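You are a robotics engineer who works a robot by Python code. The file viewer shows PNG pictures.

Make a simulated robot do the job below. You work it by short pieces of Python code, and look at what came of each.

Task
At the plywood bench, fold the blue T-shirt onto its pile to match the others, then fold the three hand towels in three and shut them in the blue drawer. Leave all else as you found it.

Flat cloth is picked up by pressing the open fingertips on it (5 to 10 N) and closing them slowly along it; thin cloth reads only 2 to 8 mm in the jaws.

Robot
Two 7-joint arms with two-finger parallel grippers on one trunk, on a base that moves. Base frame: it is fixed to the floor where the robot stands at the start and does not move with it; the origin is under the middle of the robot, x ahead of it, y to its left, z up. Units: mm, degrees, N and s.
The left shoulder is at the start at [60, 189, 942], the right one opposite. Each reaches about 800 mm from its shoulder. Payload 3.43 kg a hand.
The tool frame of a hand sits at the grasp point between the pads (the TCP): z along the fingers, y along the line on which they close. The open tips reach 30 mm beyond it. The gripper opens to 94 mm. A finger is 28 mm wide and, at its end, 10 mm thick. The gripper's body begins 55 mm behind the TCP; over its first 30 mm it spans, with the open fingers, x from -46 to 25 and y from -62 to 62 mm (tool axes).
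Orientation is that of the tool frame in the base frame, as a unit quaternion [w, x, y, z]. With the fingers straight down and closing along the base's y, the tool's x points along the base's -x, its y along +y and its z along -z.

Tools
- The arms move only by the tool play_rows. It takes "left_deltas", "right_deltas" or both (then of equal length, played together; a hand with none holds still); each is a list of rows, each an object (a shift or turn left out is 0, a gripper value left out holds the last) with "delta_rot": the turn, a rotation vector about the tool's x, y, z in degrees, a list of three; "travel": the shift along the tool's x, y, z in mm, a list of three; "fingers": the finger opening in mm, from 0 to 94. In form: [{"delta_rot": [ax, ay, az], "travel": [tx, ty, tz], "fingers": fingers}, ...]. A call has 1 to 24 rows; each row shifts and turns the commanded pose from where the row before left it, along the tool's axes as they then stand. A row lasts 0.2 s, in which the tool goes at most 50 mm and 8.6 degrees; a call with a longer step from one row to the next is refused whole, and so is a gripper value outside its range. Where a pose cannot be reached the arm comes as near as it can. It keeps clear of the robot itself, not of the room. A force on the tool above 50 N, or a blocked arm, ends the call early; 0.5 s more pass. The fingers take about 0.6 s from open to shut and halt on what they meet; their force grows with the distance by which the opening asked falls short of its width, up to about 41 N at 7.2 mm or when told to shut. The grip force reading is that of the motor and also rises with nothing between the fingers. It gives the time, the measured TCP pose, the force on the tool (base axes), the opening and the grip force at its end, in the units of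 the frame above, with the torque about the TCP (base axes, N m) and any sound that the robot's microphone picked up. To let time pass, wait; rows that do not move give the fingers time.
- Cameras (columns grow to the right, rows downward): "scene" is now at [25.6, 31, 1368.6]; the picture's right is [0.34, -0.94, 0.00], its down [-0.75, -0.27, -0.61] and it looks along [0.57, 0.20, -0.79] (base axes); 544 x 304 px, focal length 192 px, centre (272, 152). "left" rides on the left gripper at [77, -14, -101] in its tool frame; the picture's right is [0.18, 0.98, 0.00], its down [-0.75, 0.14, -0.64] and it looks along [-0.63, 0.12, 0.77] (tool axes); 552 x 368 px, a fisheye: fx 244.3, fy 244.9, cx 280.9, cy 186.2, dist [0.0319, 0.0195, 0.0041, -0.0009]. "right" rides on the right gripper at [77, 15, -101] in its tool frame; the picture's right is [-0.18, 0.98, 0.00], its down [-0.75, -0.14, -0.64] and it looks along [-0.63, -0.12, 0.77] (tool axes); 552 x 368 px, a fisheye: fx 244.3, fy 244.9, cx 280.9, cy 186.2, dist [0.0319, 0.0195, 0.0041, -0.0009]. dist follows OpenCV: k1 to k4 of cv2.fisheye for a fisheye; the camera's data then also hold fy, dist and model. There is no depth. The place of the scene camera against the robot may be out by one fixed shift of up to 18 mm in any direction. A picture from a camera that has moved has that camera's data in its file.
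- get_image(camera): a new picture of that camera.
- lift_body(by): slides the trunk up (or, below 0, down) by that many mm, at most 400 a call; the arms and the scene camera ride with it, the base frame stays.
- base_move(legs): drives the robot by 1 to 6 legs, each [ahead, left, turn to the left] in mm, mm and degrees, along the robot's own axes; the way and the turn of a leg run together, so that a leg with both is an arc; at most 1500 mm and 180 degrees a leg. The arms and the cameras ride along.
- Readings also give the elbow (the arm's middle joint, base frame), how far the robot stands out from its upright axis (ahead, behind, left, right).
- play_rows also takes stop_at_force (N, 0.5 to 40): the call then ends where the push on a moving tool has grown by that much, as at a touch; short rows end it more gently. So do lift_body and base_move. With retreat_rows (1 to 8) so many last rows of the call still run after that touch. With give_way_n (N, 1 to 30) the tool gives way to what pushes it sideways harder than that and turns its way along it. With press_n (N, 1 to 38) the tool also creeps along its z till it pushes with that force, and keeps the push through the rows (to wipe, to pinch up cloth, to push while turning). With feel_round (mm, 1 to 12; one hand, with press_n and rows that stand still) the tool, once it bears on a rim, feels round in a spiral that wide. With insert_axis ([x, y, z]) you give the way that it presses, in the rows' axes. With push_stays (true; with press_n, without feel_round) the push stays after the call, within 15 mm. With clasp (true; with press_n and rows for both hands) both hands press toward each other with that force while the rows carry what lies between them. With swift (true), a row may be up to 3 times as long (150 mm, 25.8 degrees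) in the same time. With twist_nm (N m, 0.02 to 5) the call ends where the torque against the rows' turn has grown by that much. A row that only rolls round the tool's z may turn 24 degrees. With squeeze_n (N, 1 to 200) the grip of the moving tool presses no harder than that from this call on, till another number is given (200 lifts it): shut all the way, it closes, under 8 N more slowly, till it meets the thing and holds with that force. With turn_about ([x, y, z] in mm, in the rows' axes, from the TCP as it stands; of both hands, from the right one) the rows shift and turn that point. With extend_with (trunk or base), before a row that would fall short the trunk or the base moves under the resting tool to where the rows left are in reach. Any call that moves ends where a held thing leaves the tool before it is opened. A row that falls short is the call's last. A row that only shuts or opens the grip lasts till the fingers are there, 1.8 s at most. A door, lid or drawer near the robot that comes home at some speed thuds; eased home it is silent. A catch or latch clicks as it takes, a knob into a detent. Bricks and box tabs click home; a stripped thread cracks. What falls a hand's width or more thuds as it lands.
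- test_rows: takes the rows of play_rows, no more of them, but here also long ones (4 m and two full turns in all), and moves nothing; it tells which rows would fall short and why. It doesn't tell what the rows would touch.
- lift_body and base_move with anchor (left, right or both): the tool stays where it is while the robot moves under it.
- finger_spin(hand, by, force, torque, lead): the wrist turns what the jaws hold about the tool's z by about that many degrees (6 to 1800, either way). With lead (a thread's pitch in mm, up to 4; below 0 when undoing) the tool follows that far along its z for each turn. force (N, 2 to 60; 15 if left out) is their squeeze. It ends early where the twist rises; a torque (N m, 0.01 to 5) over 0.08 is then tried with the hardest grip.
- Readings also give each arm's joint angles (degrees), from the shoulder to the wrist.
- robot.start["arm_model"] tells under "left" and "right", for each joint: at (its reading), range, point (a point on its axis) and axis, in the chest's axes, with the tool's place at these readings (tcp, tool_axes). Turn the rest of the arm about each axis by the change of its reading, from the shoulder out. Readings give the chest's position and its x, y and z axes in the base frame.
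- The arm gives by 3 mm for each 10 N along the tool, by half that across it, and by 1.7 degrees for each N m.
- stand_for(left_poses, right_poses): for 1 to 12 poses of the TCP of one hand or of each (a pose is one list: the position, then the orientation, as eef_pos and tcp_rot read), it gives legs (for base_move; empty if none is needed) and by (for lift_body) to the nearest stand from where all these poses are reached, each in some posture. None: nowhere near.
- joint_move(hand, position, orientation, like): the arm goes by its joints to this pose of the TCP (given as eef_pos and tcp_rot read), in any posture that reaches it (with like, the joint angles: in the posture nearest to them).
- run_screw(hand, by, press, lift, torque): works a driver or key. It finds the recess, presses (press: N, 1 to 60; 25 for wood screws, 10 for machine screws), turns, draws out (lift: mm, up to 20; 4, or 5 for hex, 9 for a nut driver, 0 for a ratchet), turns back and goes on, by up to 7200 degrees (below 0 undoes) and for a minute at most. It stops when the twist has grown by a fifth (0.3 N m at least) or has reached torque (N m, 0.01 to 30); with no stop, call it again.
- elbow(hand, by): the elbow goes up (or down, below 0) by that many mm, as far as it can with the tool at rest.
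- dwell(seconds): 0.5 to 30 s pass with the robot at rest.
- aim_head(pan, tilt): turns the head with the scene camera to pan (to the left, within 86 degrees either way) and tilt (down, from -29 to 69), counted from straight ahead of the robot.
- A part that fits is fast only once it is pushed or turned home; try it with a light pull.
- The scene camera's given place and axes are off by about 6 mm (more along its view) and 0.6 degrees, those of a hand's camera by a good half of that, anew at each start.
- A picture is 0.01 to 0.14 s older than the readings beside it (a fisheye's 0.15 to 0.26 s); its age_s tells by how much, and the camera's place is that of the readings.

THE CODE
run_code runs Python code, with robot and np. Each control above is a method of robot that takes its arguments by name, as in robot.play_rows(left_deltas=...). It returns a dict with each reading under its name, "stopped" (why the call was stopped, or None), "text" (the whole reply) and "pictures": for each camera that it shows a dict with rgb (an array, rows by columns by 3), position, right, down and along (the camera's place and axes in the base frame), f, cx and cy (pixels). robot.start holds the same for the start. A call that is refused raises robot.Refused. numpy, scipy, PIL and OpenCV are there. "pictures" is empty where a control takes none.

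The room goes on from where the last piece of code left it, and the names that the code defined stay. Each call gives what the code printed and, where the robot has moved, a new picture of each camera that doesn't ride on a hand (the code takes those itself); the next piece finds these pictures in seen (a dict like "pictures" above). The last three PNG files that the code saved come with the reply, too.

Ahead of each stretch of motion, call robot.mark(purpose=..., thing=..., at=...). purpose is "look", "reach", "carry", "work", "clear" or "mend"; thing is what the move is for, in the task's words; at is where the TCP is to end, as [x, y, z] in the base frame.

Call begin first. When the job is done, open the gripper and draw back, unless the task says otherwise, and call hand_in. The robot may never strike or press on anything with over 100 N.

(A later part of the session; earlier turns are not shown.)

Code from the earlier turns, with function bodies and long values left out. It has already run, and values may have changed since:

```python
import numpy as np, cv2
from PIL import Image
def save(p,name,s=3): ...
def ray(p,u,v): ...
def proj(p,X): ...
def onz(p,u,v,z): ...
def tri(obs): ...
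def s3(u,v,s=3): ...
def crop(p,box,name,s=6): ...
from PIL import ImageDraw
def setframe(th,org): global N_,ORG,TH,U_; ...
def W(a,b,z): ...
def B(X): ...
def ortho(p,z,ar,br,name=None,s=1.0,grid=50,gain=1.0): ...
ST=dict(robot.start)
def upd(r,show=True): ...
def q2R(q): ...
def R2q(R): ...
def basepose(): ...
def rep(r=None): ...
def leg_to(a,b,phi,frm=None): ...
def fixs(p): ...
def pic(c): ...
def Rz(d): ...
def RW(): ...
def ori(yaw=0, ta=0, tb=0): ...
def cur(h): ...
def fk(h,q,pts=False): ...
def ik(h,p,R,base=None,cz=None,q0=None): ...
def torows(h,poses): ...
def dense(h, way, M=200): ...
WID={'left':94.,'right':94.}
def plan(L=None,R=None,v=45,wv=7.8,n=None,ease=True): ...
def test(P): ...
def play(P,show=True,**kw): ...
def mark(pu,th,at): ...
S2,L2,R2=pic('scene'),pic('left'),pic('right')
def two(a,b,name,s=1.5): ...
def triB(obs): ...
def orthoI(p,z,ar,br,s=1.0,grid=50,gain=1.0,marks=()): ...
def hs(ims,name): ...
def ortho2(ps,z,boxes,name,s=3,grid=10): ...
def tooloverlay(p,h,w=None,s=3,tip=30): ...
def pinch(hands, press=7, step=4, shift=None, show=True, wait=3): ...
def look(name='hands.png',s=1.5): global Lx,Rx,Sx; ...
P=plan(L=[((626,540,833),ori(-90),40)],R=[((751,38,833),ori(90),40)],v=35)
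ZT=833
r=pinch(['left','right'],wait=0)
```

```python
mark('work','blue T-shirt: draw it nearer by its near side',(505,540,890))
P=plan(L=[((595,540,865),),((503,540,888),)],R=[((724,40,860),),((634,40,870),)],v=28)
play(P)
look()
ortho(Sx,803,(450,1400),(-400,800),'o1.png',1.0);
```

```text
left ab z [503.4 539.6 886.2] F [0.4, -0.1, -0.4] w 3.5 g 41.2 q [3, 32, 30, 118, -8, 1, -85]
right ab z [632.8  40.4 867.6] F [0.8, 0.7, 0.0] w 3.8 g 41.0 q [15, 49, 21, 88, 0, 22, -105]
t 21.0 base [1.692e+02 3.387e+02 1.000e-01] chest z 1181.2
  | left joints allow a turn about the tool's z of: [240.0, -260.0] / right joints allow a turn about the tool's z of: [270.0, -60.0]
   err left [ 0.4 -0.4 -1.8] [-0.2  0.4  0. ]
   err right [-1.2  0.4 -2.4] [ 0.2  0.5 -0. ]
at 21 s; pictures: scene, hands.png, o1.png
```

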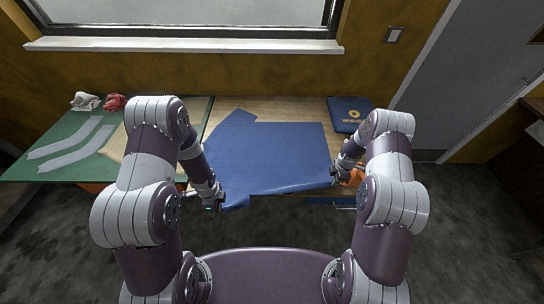

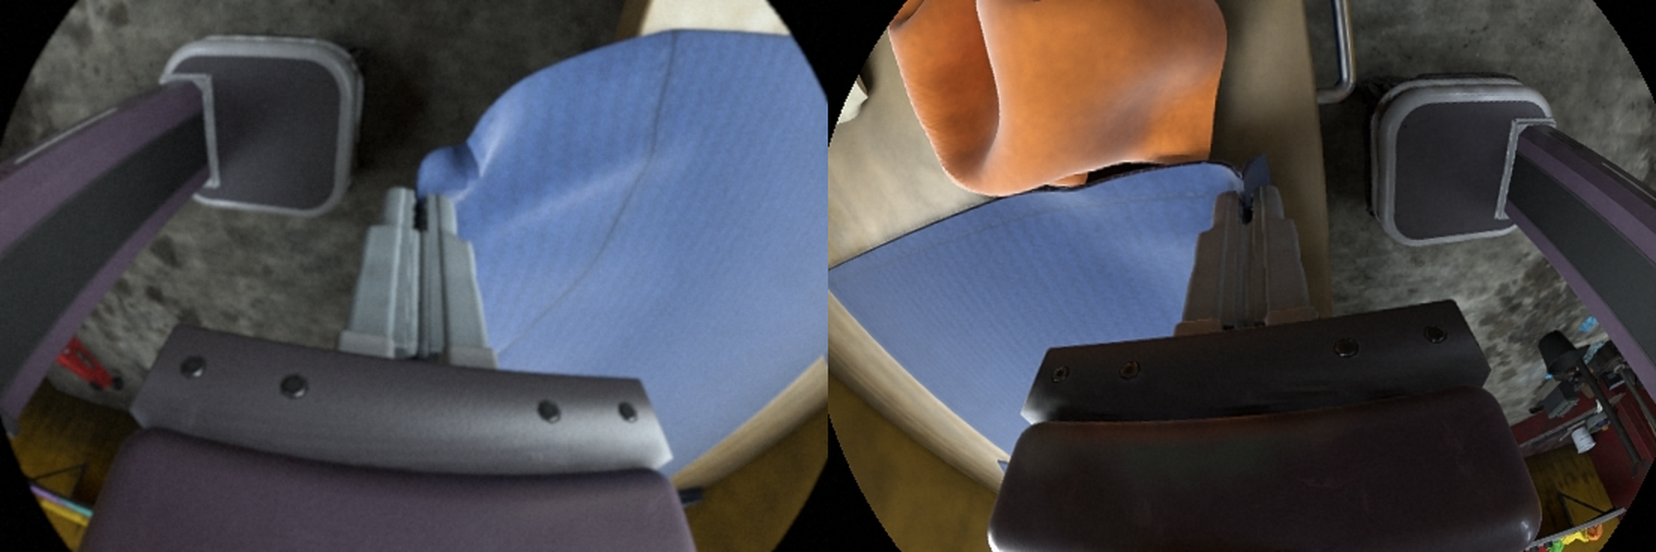

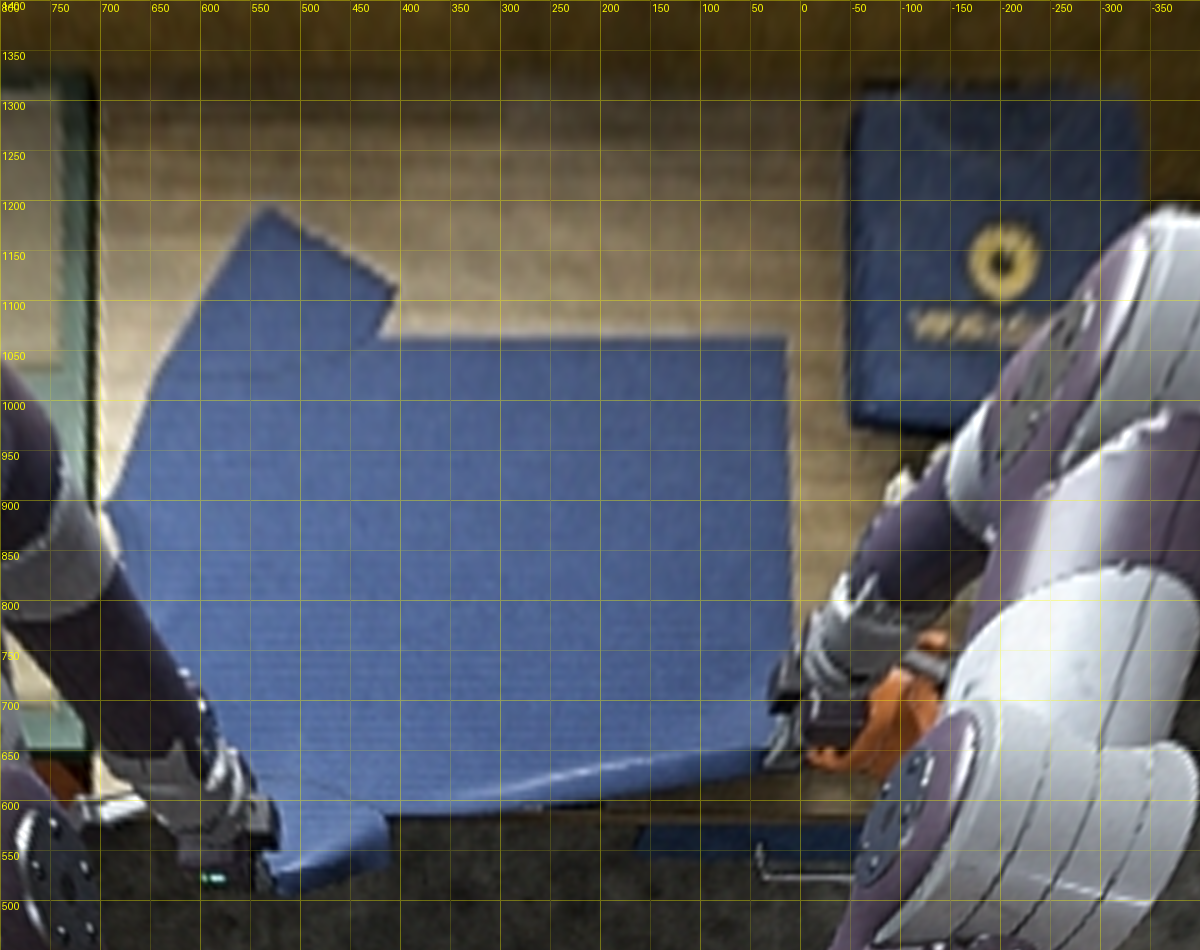

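```python
ZC=798
xf=693
def arc(xf,R,H,b,ths,sgn=1,h0=0):
    return [((xf-sgn*R*np.cos(np.radians(t)),b,ZT+h0+H*np.sin(np.radians(t))),) for t in ths]
mark('work','blue T-shirt: fold the near side in',(872,540,850))
ths=[40,65,90,112]
P=plan(L=arc(xf,187,168,540,ths),R=arc(xf,62,54,38,ths,h0=6),v=32)
play(P)
r=upd(robot.base_move(legs=[leg_to(420,295,0)],anchor='both'))
look()
ortho(Sx,ZC,(450,1400),(-400,800),'o1.png',1.0);
```

```text
left ab z [756.8 539.3 989.9] F [-0.1, -0.2, -0.4] w 3.5 g 40.8 q [2, 59, -2, 68, 0, 55, -92]
right ab z [715.9  37.4 888.5] F [0.3, 0.2, 0.1] w 3.8 g 41.2 q [13, 59, 14, 67, 0, 39, -103]
t 23.9 base [1.692e+02 3.387e+02 1.000e-01] chest z 1184.7
  | left hand out of reach, approached as far as the arm can: row 11 (row 11: joint 6 at its end (1 is at the shoulder); short by 6.0 mm and 0.0 degrees) / left joints allow a turn about the tool's z of: [80.0, -260.0] / right joints allow a turn about the tool's z of: [270.0, -70.0]
   err left [-6.2 -0.7  1.1] [ 0.2 -0.  -0.1]
   err right [-0.3 -0.6 -0.6] [-0.2 -0.1  0. ]
left ab z [754.5 541.9 990.4] F [-0.2, -0.2, -0.1] w 3.5 g 41.3 q [12, 20, 15, 128, -1, 17, -102]
right ab z [715.8  39.7 888.6] F [0.4, 0.3, 0.2] w 3.8 g 40.6 q [15, 18, 50, 112, -2, 1, -103]
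t 29.5 base [4.179e+02 2.916e+02 2.000e-01] chest z 1183.5
at 30 s; pictures: scene, hands.png, o1.png
```

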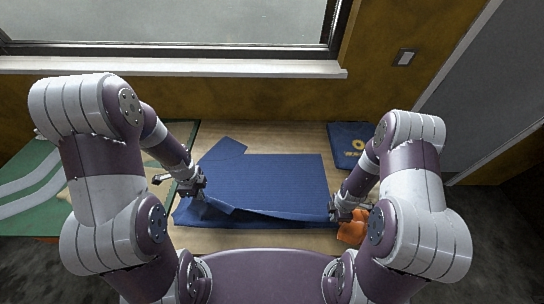

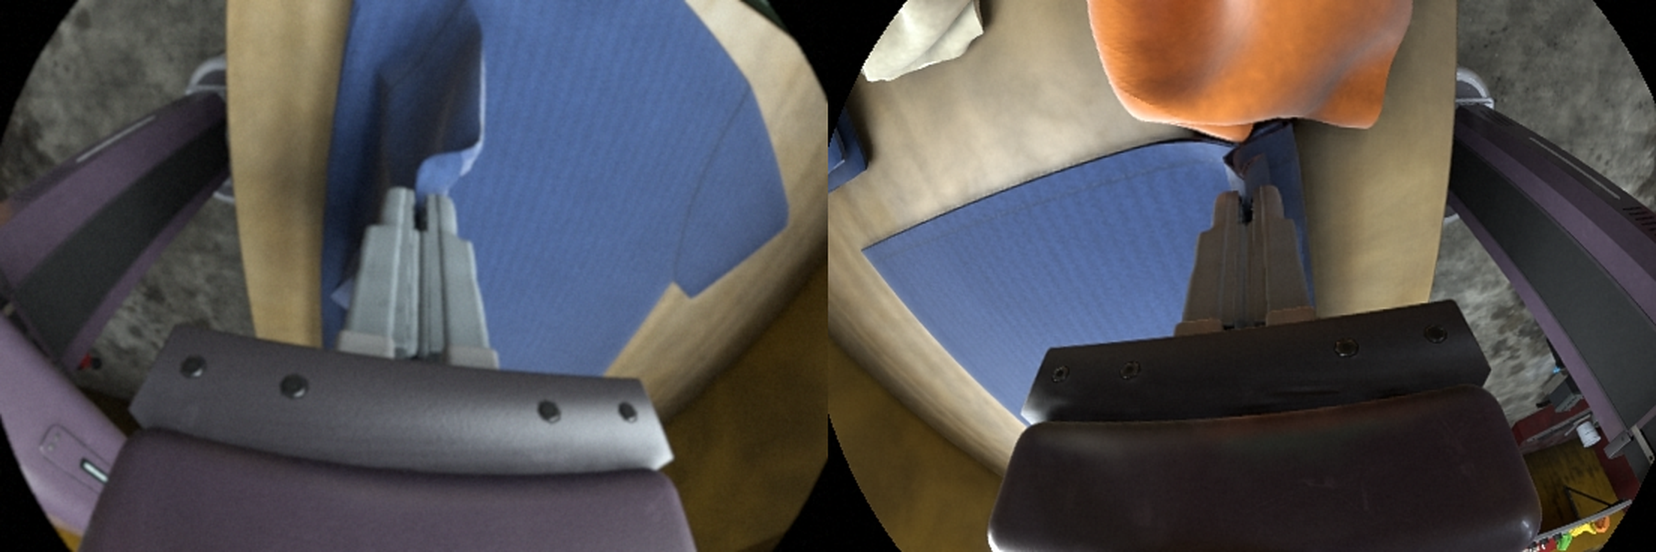

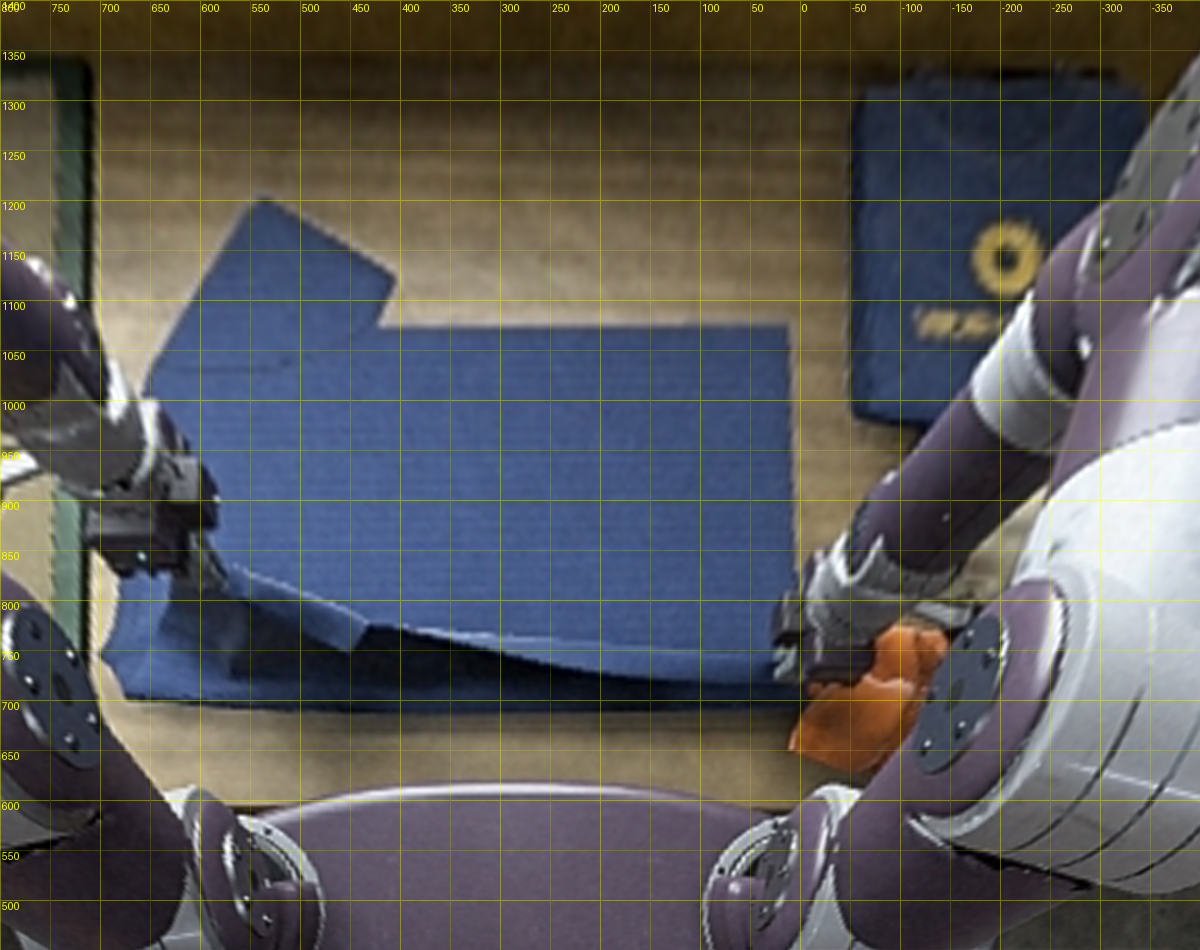

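```python
def tip(p,R,w=None): # waypoint given by the fingertip place; z is height over the touch level
    return (np.array([p[0],p[1],ZT-30+p[2]])-30*R[:,2],R,w)
def curtip(h):
    p,R=cur(h); t=p+30*R[:,2]; return np.array([t[0],t[1],t[2]-(ZT-30)])
crop(Sx,(150,150,390,250),'c1.png',6)
P=plan(L=[tip((812,542,125),ori(-90,-15)),tip((852,542,75),ori(-90,-28)),tip((870,542,30),ori(-90,-35))],
       R=[tip((733,37,48),ori(90,-15)),tip((745,36,36),ori(90,-28)),tip((752,36,24),ori(90,-35))],v=30)
test(P)
play(P)
look()
crop(Sx,(150,110,390,250),'c2.png',6)
```

```text
left hand would fall short: row 5, 6, 7, 8 (row 5: joint 6 at its end (1 is at the shoulder); short by 6.0 mm and 1.0 degrees; no clear posture reaches the last pose from here; it does with the base 100.0 mm ahead and 0.0 to the left; it does with the tool turned by [12.0, 4.0, -9.0] degrees about the base axes; with extend_with the robot looks for a place from which the rows are in reach)
left ab z [851.5 542.3 923.4] F [-0.1, -0.1, -0.3] w 3.5 g 40.9 q [8, 55, 6, 87, -4, 55, -95]
right ab z [754.4  35.6 870.3] F [-0.6, 0.2, 0.6] w 3.8 g 40.4 q [11, 39, 38, 88, -7, 39, -94]
t 31.5 base [4.177e+02 2.917e+02 2.000e-01] chest z 1183.5
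  | left hand out of reach, approached as far as the arm can: row 5 (row 5: joint 6 at its end (1 is at the shoulder); short by 6.0 mm and 1.0 degrees) / left joints allow a turn about the tool's z of: [70.0, -260.0] / right joints allow a turn about the tool's z of: [260.0, -70.0]
   err left [-35.7   0.3  65.8] [ -0.1 -11.7   0. ]
   err right [-14.8  -0.4  18.7] [  0.1 -10.7  -0.2]
at 32 s; pictures: scene, c1.png, hands.png, c2.png
```

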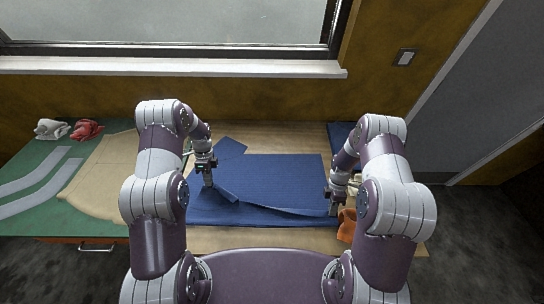

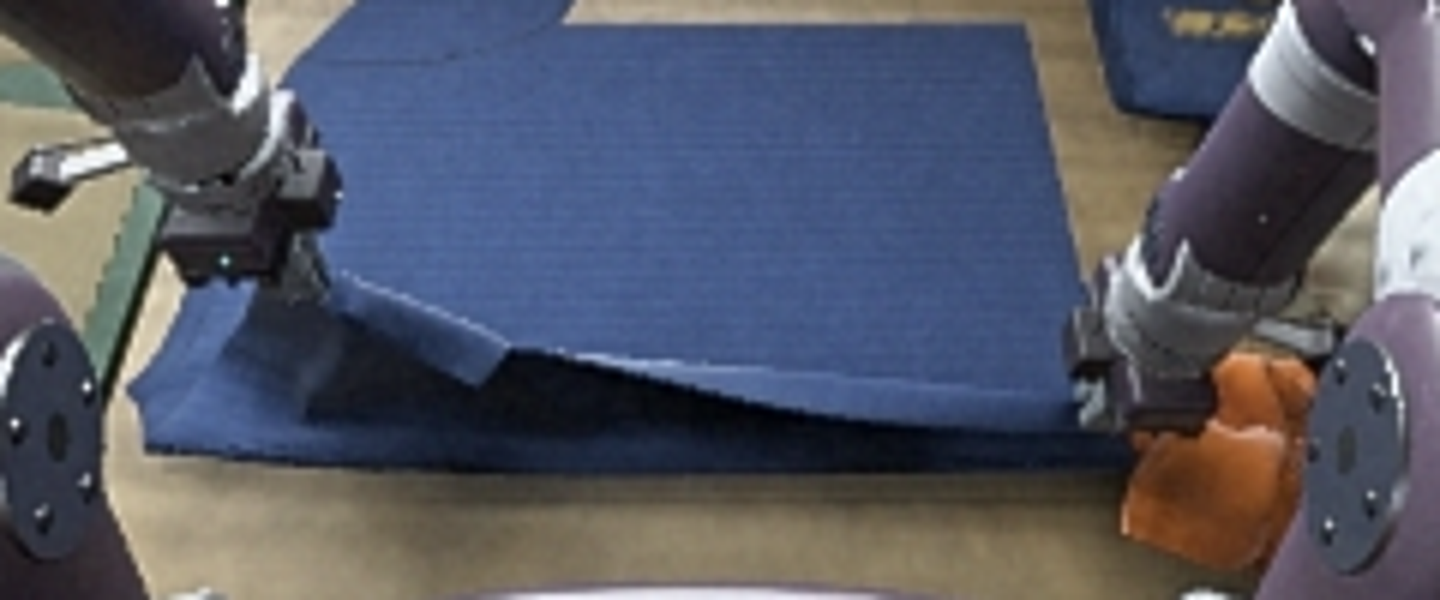

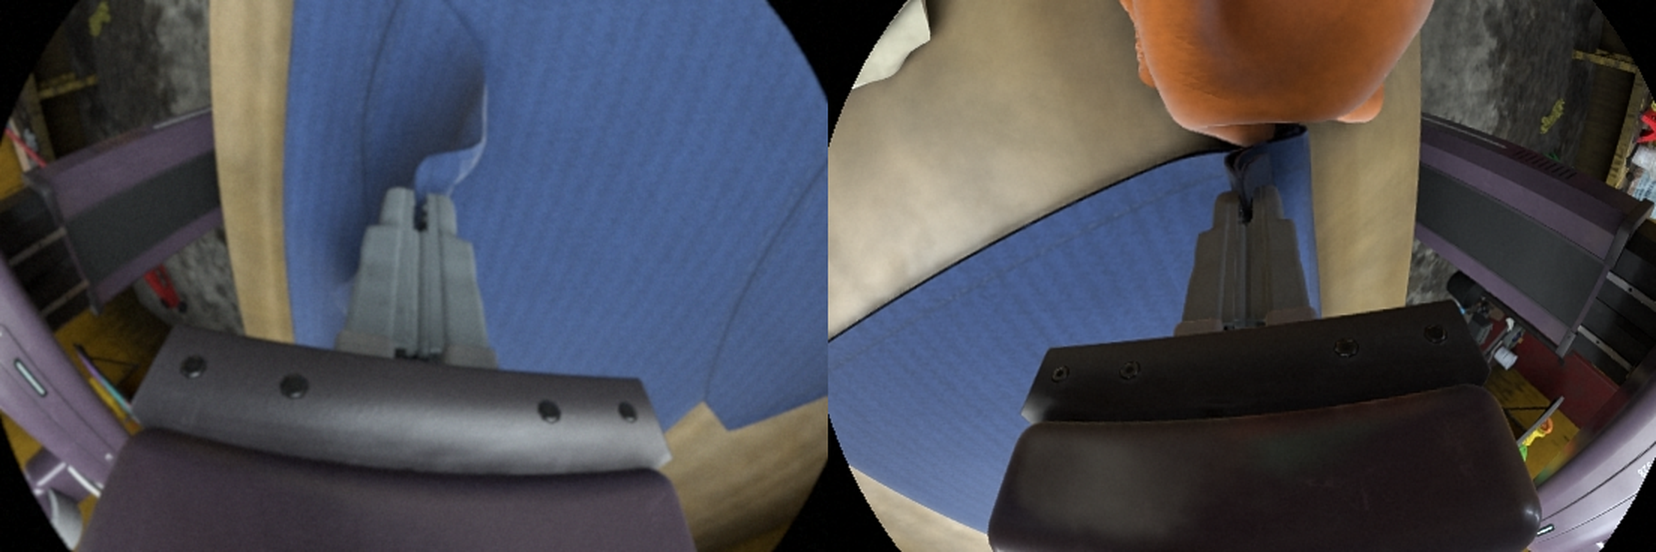

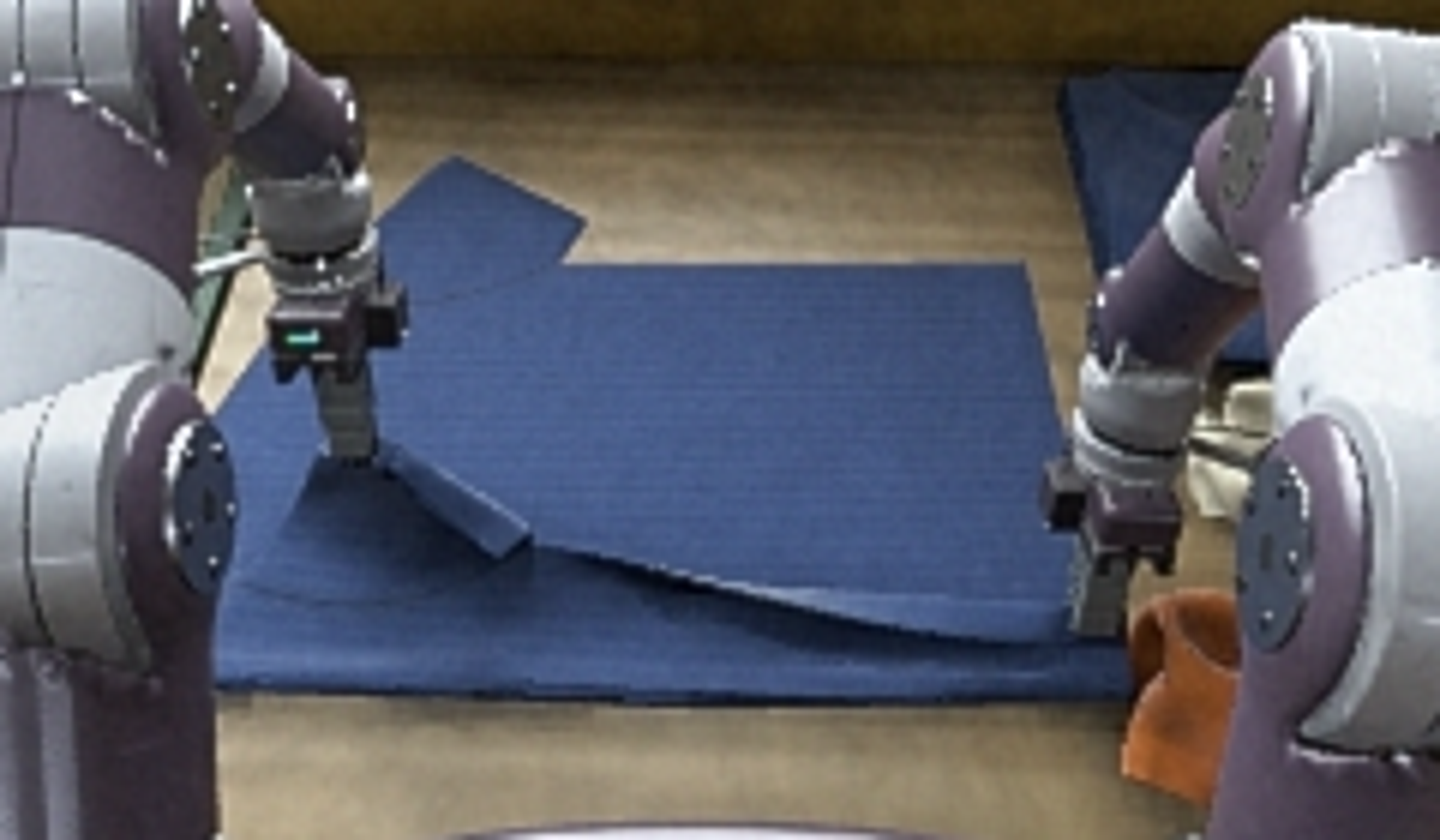

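```python
def chk(P,verbose=True):
    n=len(next(iter(P.values()))); st=int(np.ceil(n/24)); idx=sorted(set(list(range(n-1,-1,-st))))
    r=robot.test_rows(**{h+'_deltas':torows(h,[v[i] for i in idx]) for h,v in P.items()})
    ok='short' not in r['text']
    if not ok and verbose: print(r['text'])
    return ok
def go(L=None,R=None,v=45,wv=7.8,n=None,ease=True,show=True,force=False,**kw):
    P=plan(L,R,v,wv,n,ease)
    if not force and not chk(P): raise RuntimeError('out of reach, nothing moved')
    return play(P,show,**kw)
def rep(r=None):
    if r is not None and r.get('stopped'): print('STOPPED:',r['stopped'])
    for h in ('left','right'):
        print(h,'tcp',B(ST[h+'_eef_pos']).round().tolist(),'tip',curtip(h).round().tolist(),'F',ST[h+'_ft_force'],'w',ST[h+'_gripper_width'],'g',ST[h+'_finger_force'],'q',np.round(ST[h+'_joint angles']).astype(int).tolist())
    print('t',ST['clock'],'base',basepose().round(1).tolist(),'chest z',ST['chest position'][2])
    if r is not None:
        ex=[l for l in r['text'].split('\n') if not any(l.startswith(k) for k in ('clock','left_','right_','trunk travel','robot x','stands out','chest ','head pan','left joints allow','right joints allow'))]
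        if ex: print('  |',' / '.join(ex))
print(curtip('left'),curtip('right'))
go(L=[tip((860,543,55),ori(-90,-22)),tip((872,543,20),ori(-90,-22))],R=[tip((749,35,30),ori(90,-33)),tip((754,34,18),ori(90,-42))],v=25)
look()
crop(Sx,(150,110,390,250),'c2.png',6)
ortho(Sx,ZC,(550,1300),(-200,800),'o1.png',1.2);
```

```text
[839.68054642 542.28652894  92.83668384] [742.06007091  35.67765754  39.95690805]
right hand would fall short: row 4, 5 (row 4: joint 6 at its end (1 is at the shoulder); short by 4.0 mm and 2.0 degrees; no clear posture reaches the last pose from here; it does with the base 100.0 mm ahead and 0.0 to the left; it does with the tool turned by [5.0, -14.0, 0.0] degrees about the base axes; with extend_with the robot looks for a place from which the rows are in reach)
Traceback (most recent call last):
  File "code16", line 21, in <module>
    go(L=[tip((860,543,55),ori(-90,-22)),tip((872,543,20),ori(-90,-22))],R=[tip((749,35,30),ori(90,-33)),tip((754,34,18),ori(90,-42))],v=25)
    ~~^^^^^^^^^^^^^^^^^^^^^^^^^^^^^^^^^^^^^^^^^^^^^^^^^^^^^^^^^^^^^^^^^^^^^^^^^^^^^^^^^^^^^^^^^^^^^^^^^^^^^^^^^^^^^^^^^^^^^^^^^^^^^^^^^^^^^^
  File "code16", line 10, in go
    if not force and not chk(P): raise RuntimeError('out of reach, nothing moved')
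                                 ^^^^^^^^^^^^^^^^^^^^^^^^^^^^^^^^^^^^^^^^^^^^^^^^^
RuntimeError: out of reach, nothing moved
at 32 s; pictures: scene
```

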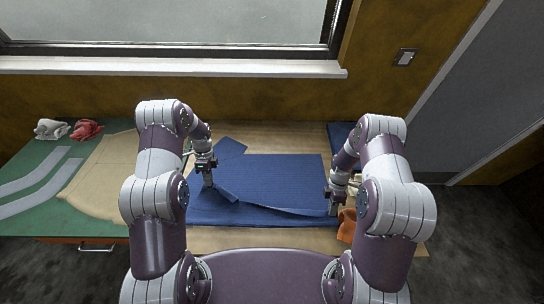

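```python
go(L=[tip((860,543,55),ori(-90,-22)),tip((872,543,20),ori(-90,-22))],R=[tip((749,35,30),ori(90,-29)),tip((754,34,17),ori(90,-33))],v=25)
look()
crop(Sx,(150,110,390,250),'c2.png',6)
ortho(Sx,ZC,(550,1300),(-200,800),'o1.png',1.2);
```

```text
left tcp [882.0, 543.0, 851.0] tip [871.0, 543.0, 20.0] F [-0.2, -0.2, 0.1] w 3.5 g 40.6 q [7, 69, 5, 74, -4, 55, -95]
right tcp [770.0, 34.0, 845.0] tip [754.0, 34.0, 17.0] F [-0.4, 0.1, 0.3] w 3.8 g 41.2 q [10, 52, 32, 76, -7, 52, -94]
t 33.3 base [417.7, 291.7, 0.2] chest z 1183.3
   err left [-0.8 -0.4  0.3] [0.2 0.2 0.1]
   err right [ 0.1  0.4 -0.6] [0.  0.3 0.4]
at 33 s; pictures: scene, hands.png, c2.png, o1.png
```

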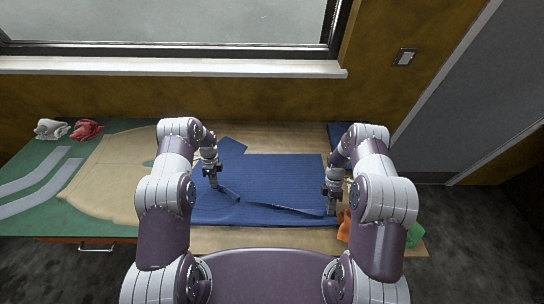

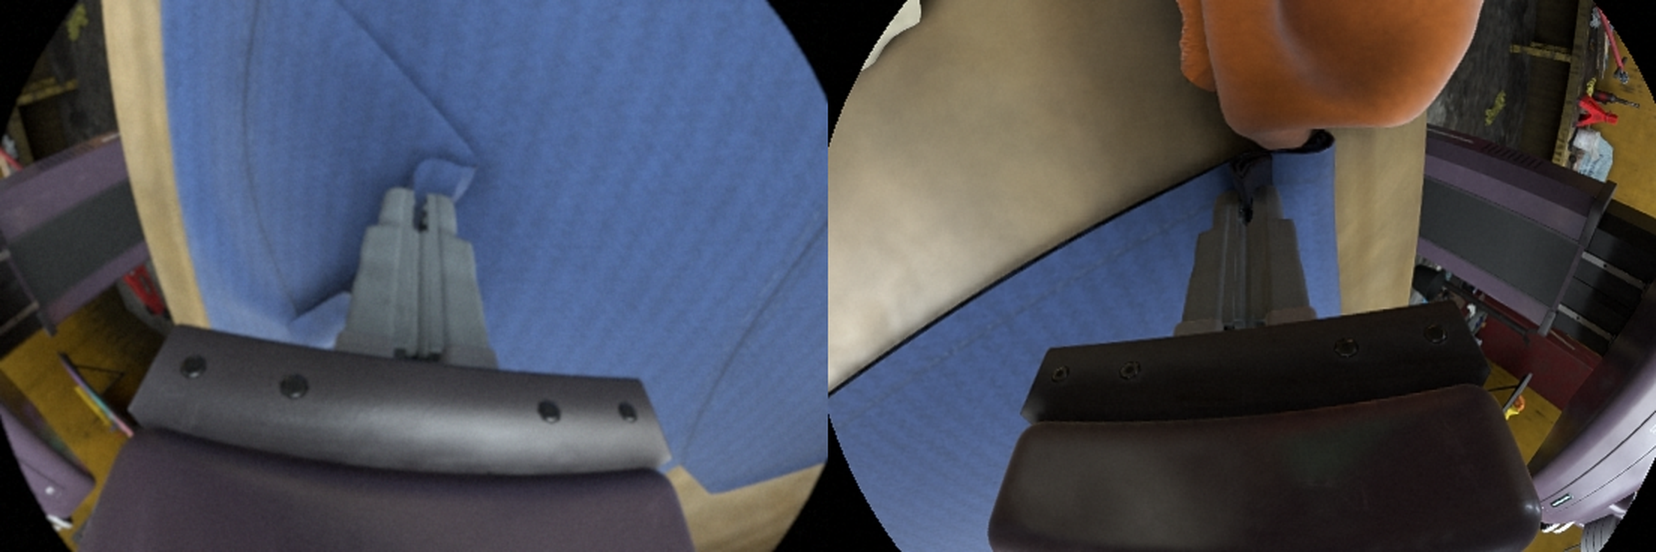

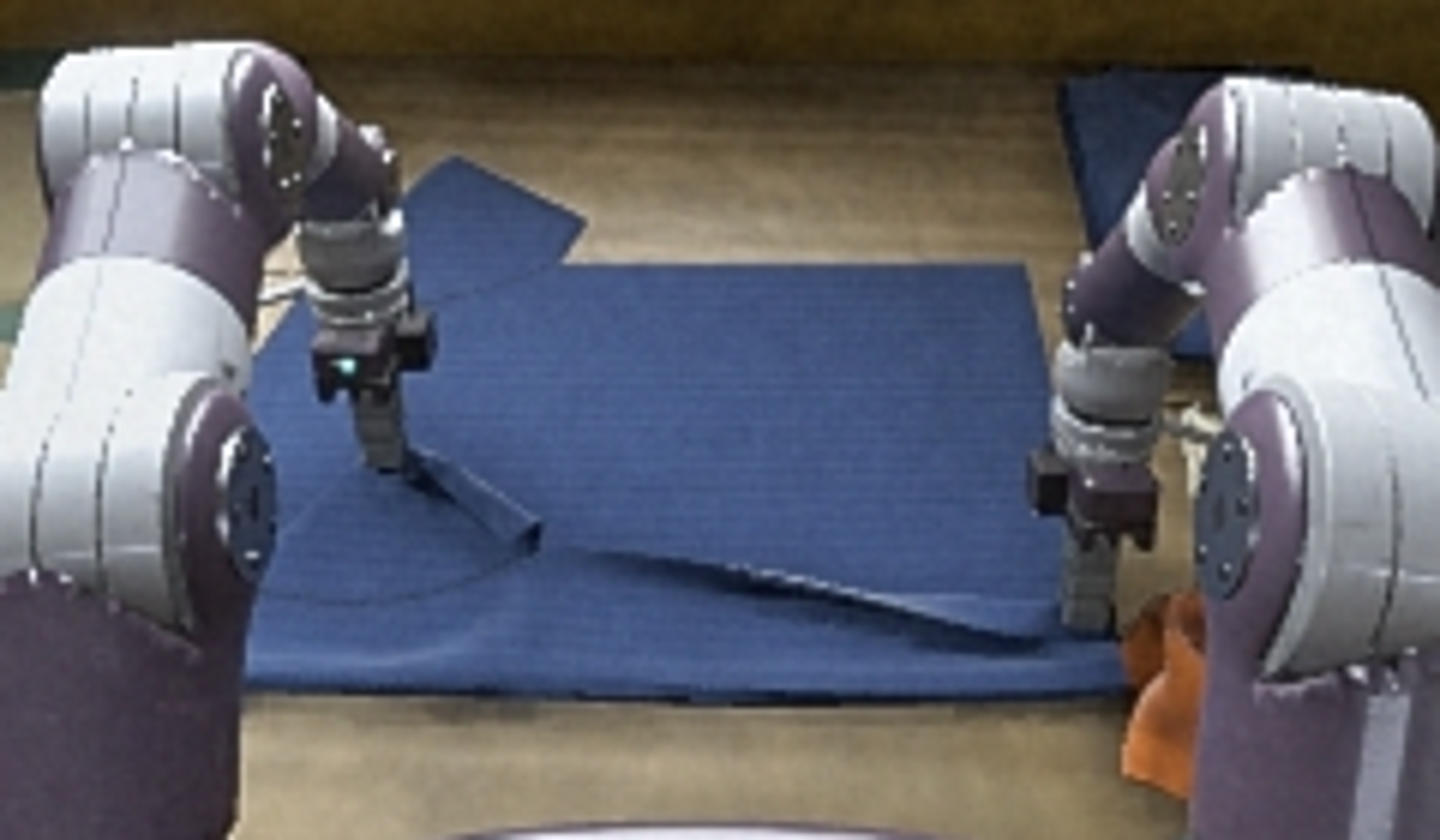

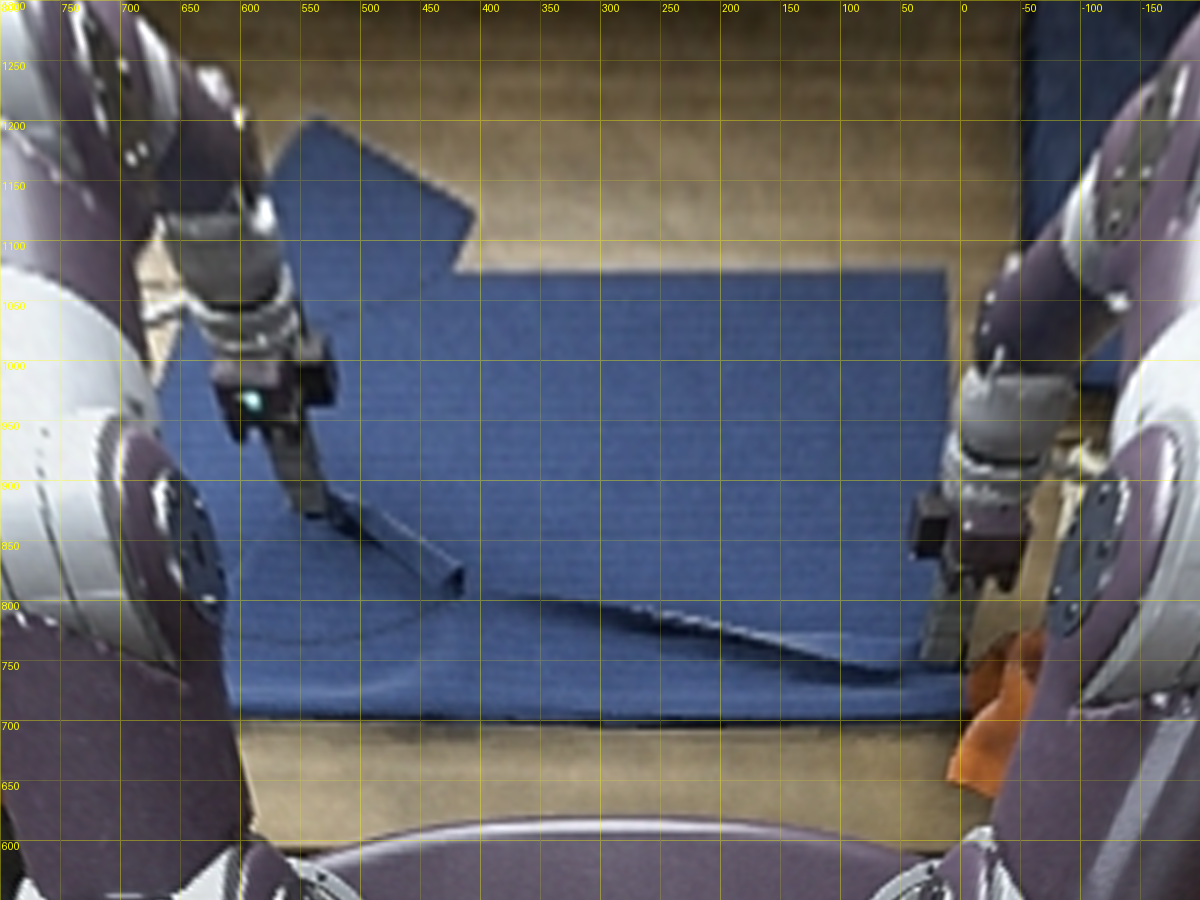

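```python
mark('clear','blue T-shirt: let go of the near side',(960,543,900))
go(L=[tip((880,543,17),ori(-90,-17),18),tip((905,543,15),ori(-90,-8),28),tip((940,543,18),ori(-90,0),36),tip((965,543,70),ori(-90,0),40)],
   R=[tip((762,34,16),ori(90,-27),18),tip((787,34,15),ori(90,-15),28),tip((825,34,16),ori(90,-3),36),tip((860,36,70),ori(90,0),40)],v=20,wv=6)
look()
crop(Sx,(150,110,390,250),'c2.png',6)
```

```text
left tcp [966.0, 543.0, 903.0] tip [966.0, 543.0, 70.0] F [-0.2, -0.1, 0.1] w 39.4 g 0.0 q [7, 60, 5, 76, 0, 39, -98]
right tcp [860.0, 35.0, 903.0] tip [860.0, 35.0, 70.0] F [0.4, -0.1, 0.1] w 38.9 g 0.0 q [10, 32, 37, 87, 0, 24, -100]
t 36.4 base [417.7, 291.7, 0.2] chest z 1183.3
   err left [ 0.8 -0.4  0. ] [ 0.   0.2 -0.3]
   err right [ 0.1 -1.2 -0.4] [-0.1  0.2 -0.2]
at 36 s; pictures: scene, hands.png, c2.png
```

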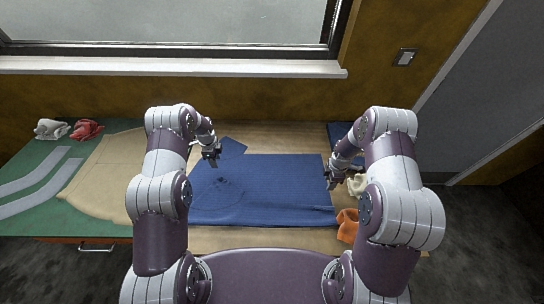

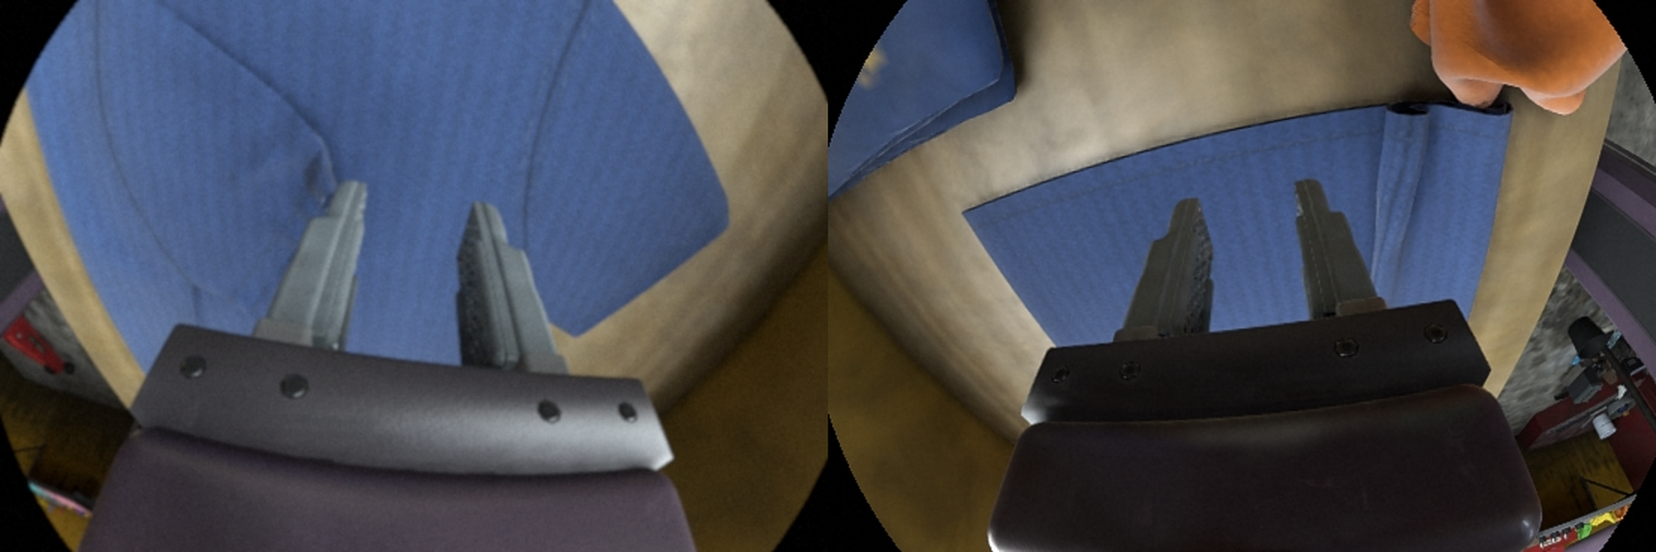

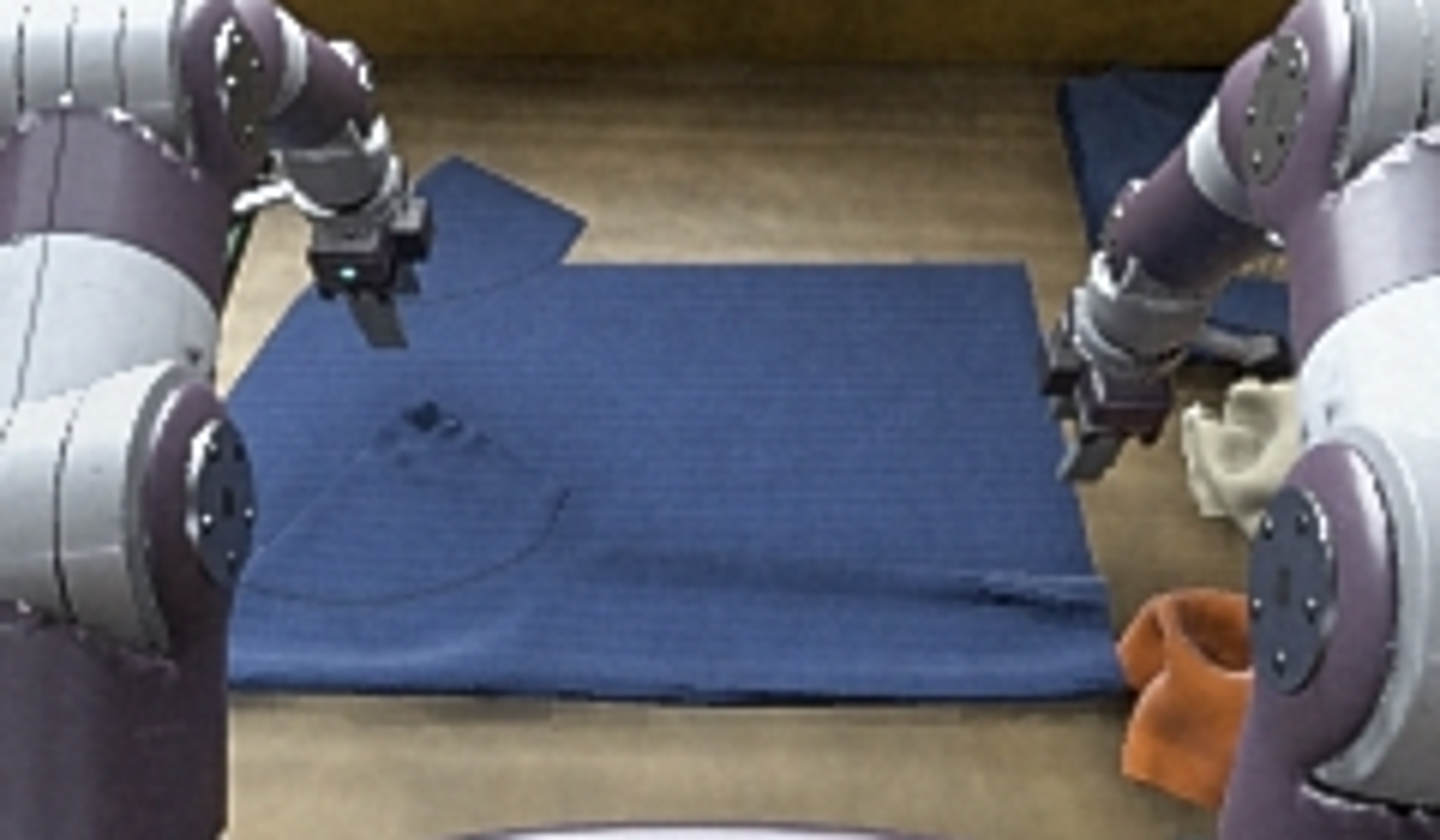

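```python
mark('reach','blue T-shirt: far sleeve and hem corner',(1168,537,833))
r=upd(robot.base_move(legs=[leg_to(600,292,0)]))
look()
hs([orthoI(Lx,ZC,(1040,1280),(400,640),3,20),orthoI(Rx,ZC,(900,1140),(-120,120),3,20)],'o1.png')
crop(Sx,(150,110,440,280),'c2.png',5)
Sa,La,Ra=Sx,Lx,Rx
```

```text
left tcp [1153.0, 541.0, 902.0] tip [1153.0, 541.0, 69.0] F [-0.6, -0.2, -0.1] w 39.4 g 0.0 q [7, 60, 5, 76, 0, 39, -98]
right tcp [1046.0, 33.0, 902.0] tip [1046.0, 33.0, 69.0] F [0.3, 0.0, 0.3] w 38.9 g 0.0 q [10, 32, 37, 86, 0, 24, -100]
t 38.4 base [602.0, 293.5, -0.1] chest z 1183.2
at 38 s; pictures: scene, hands.png, o1.png, c2.png
```

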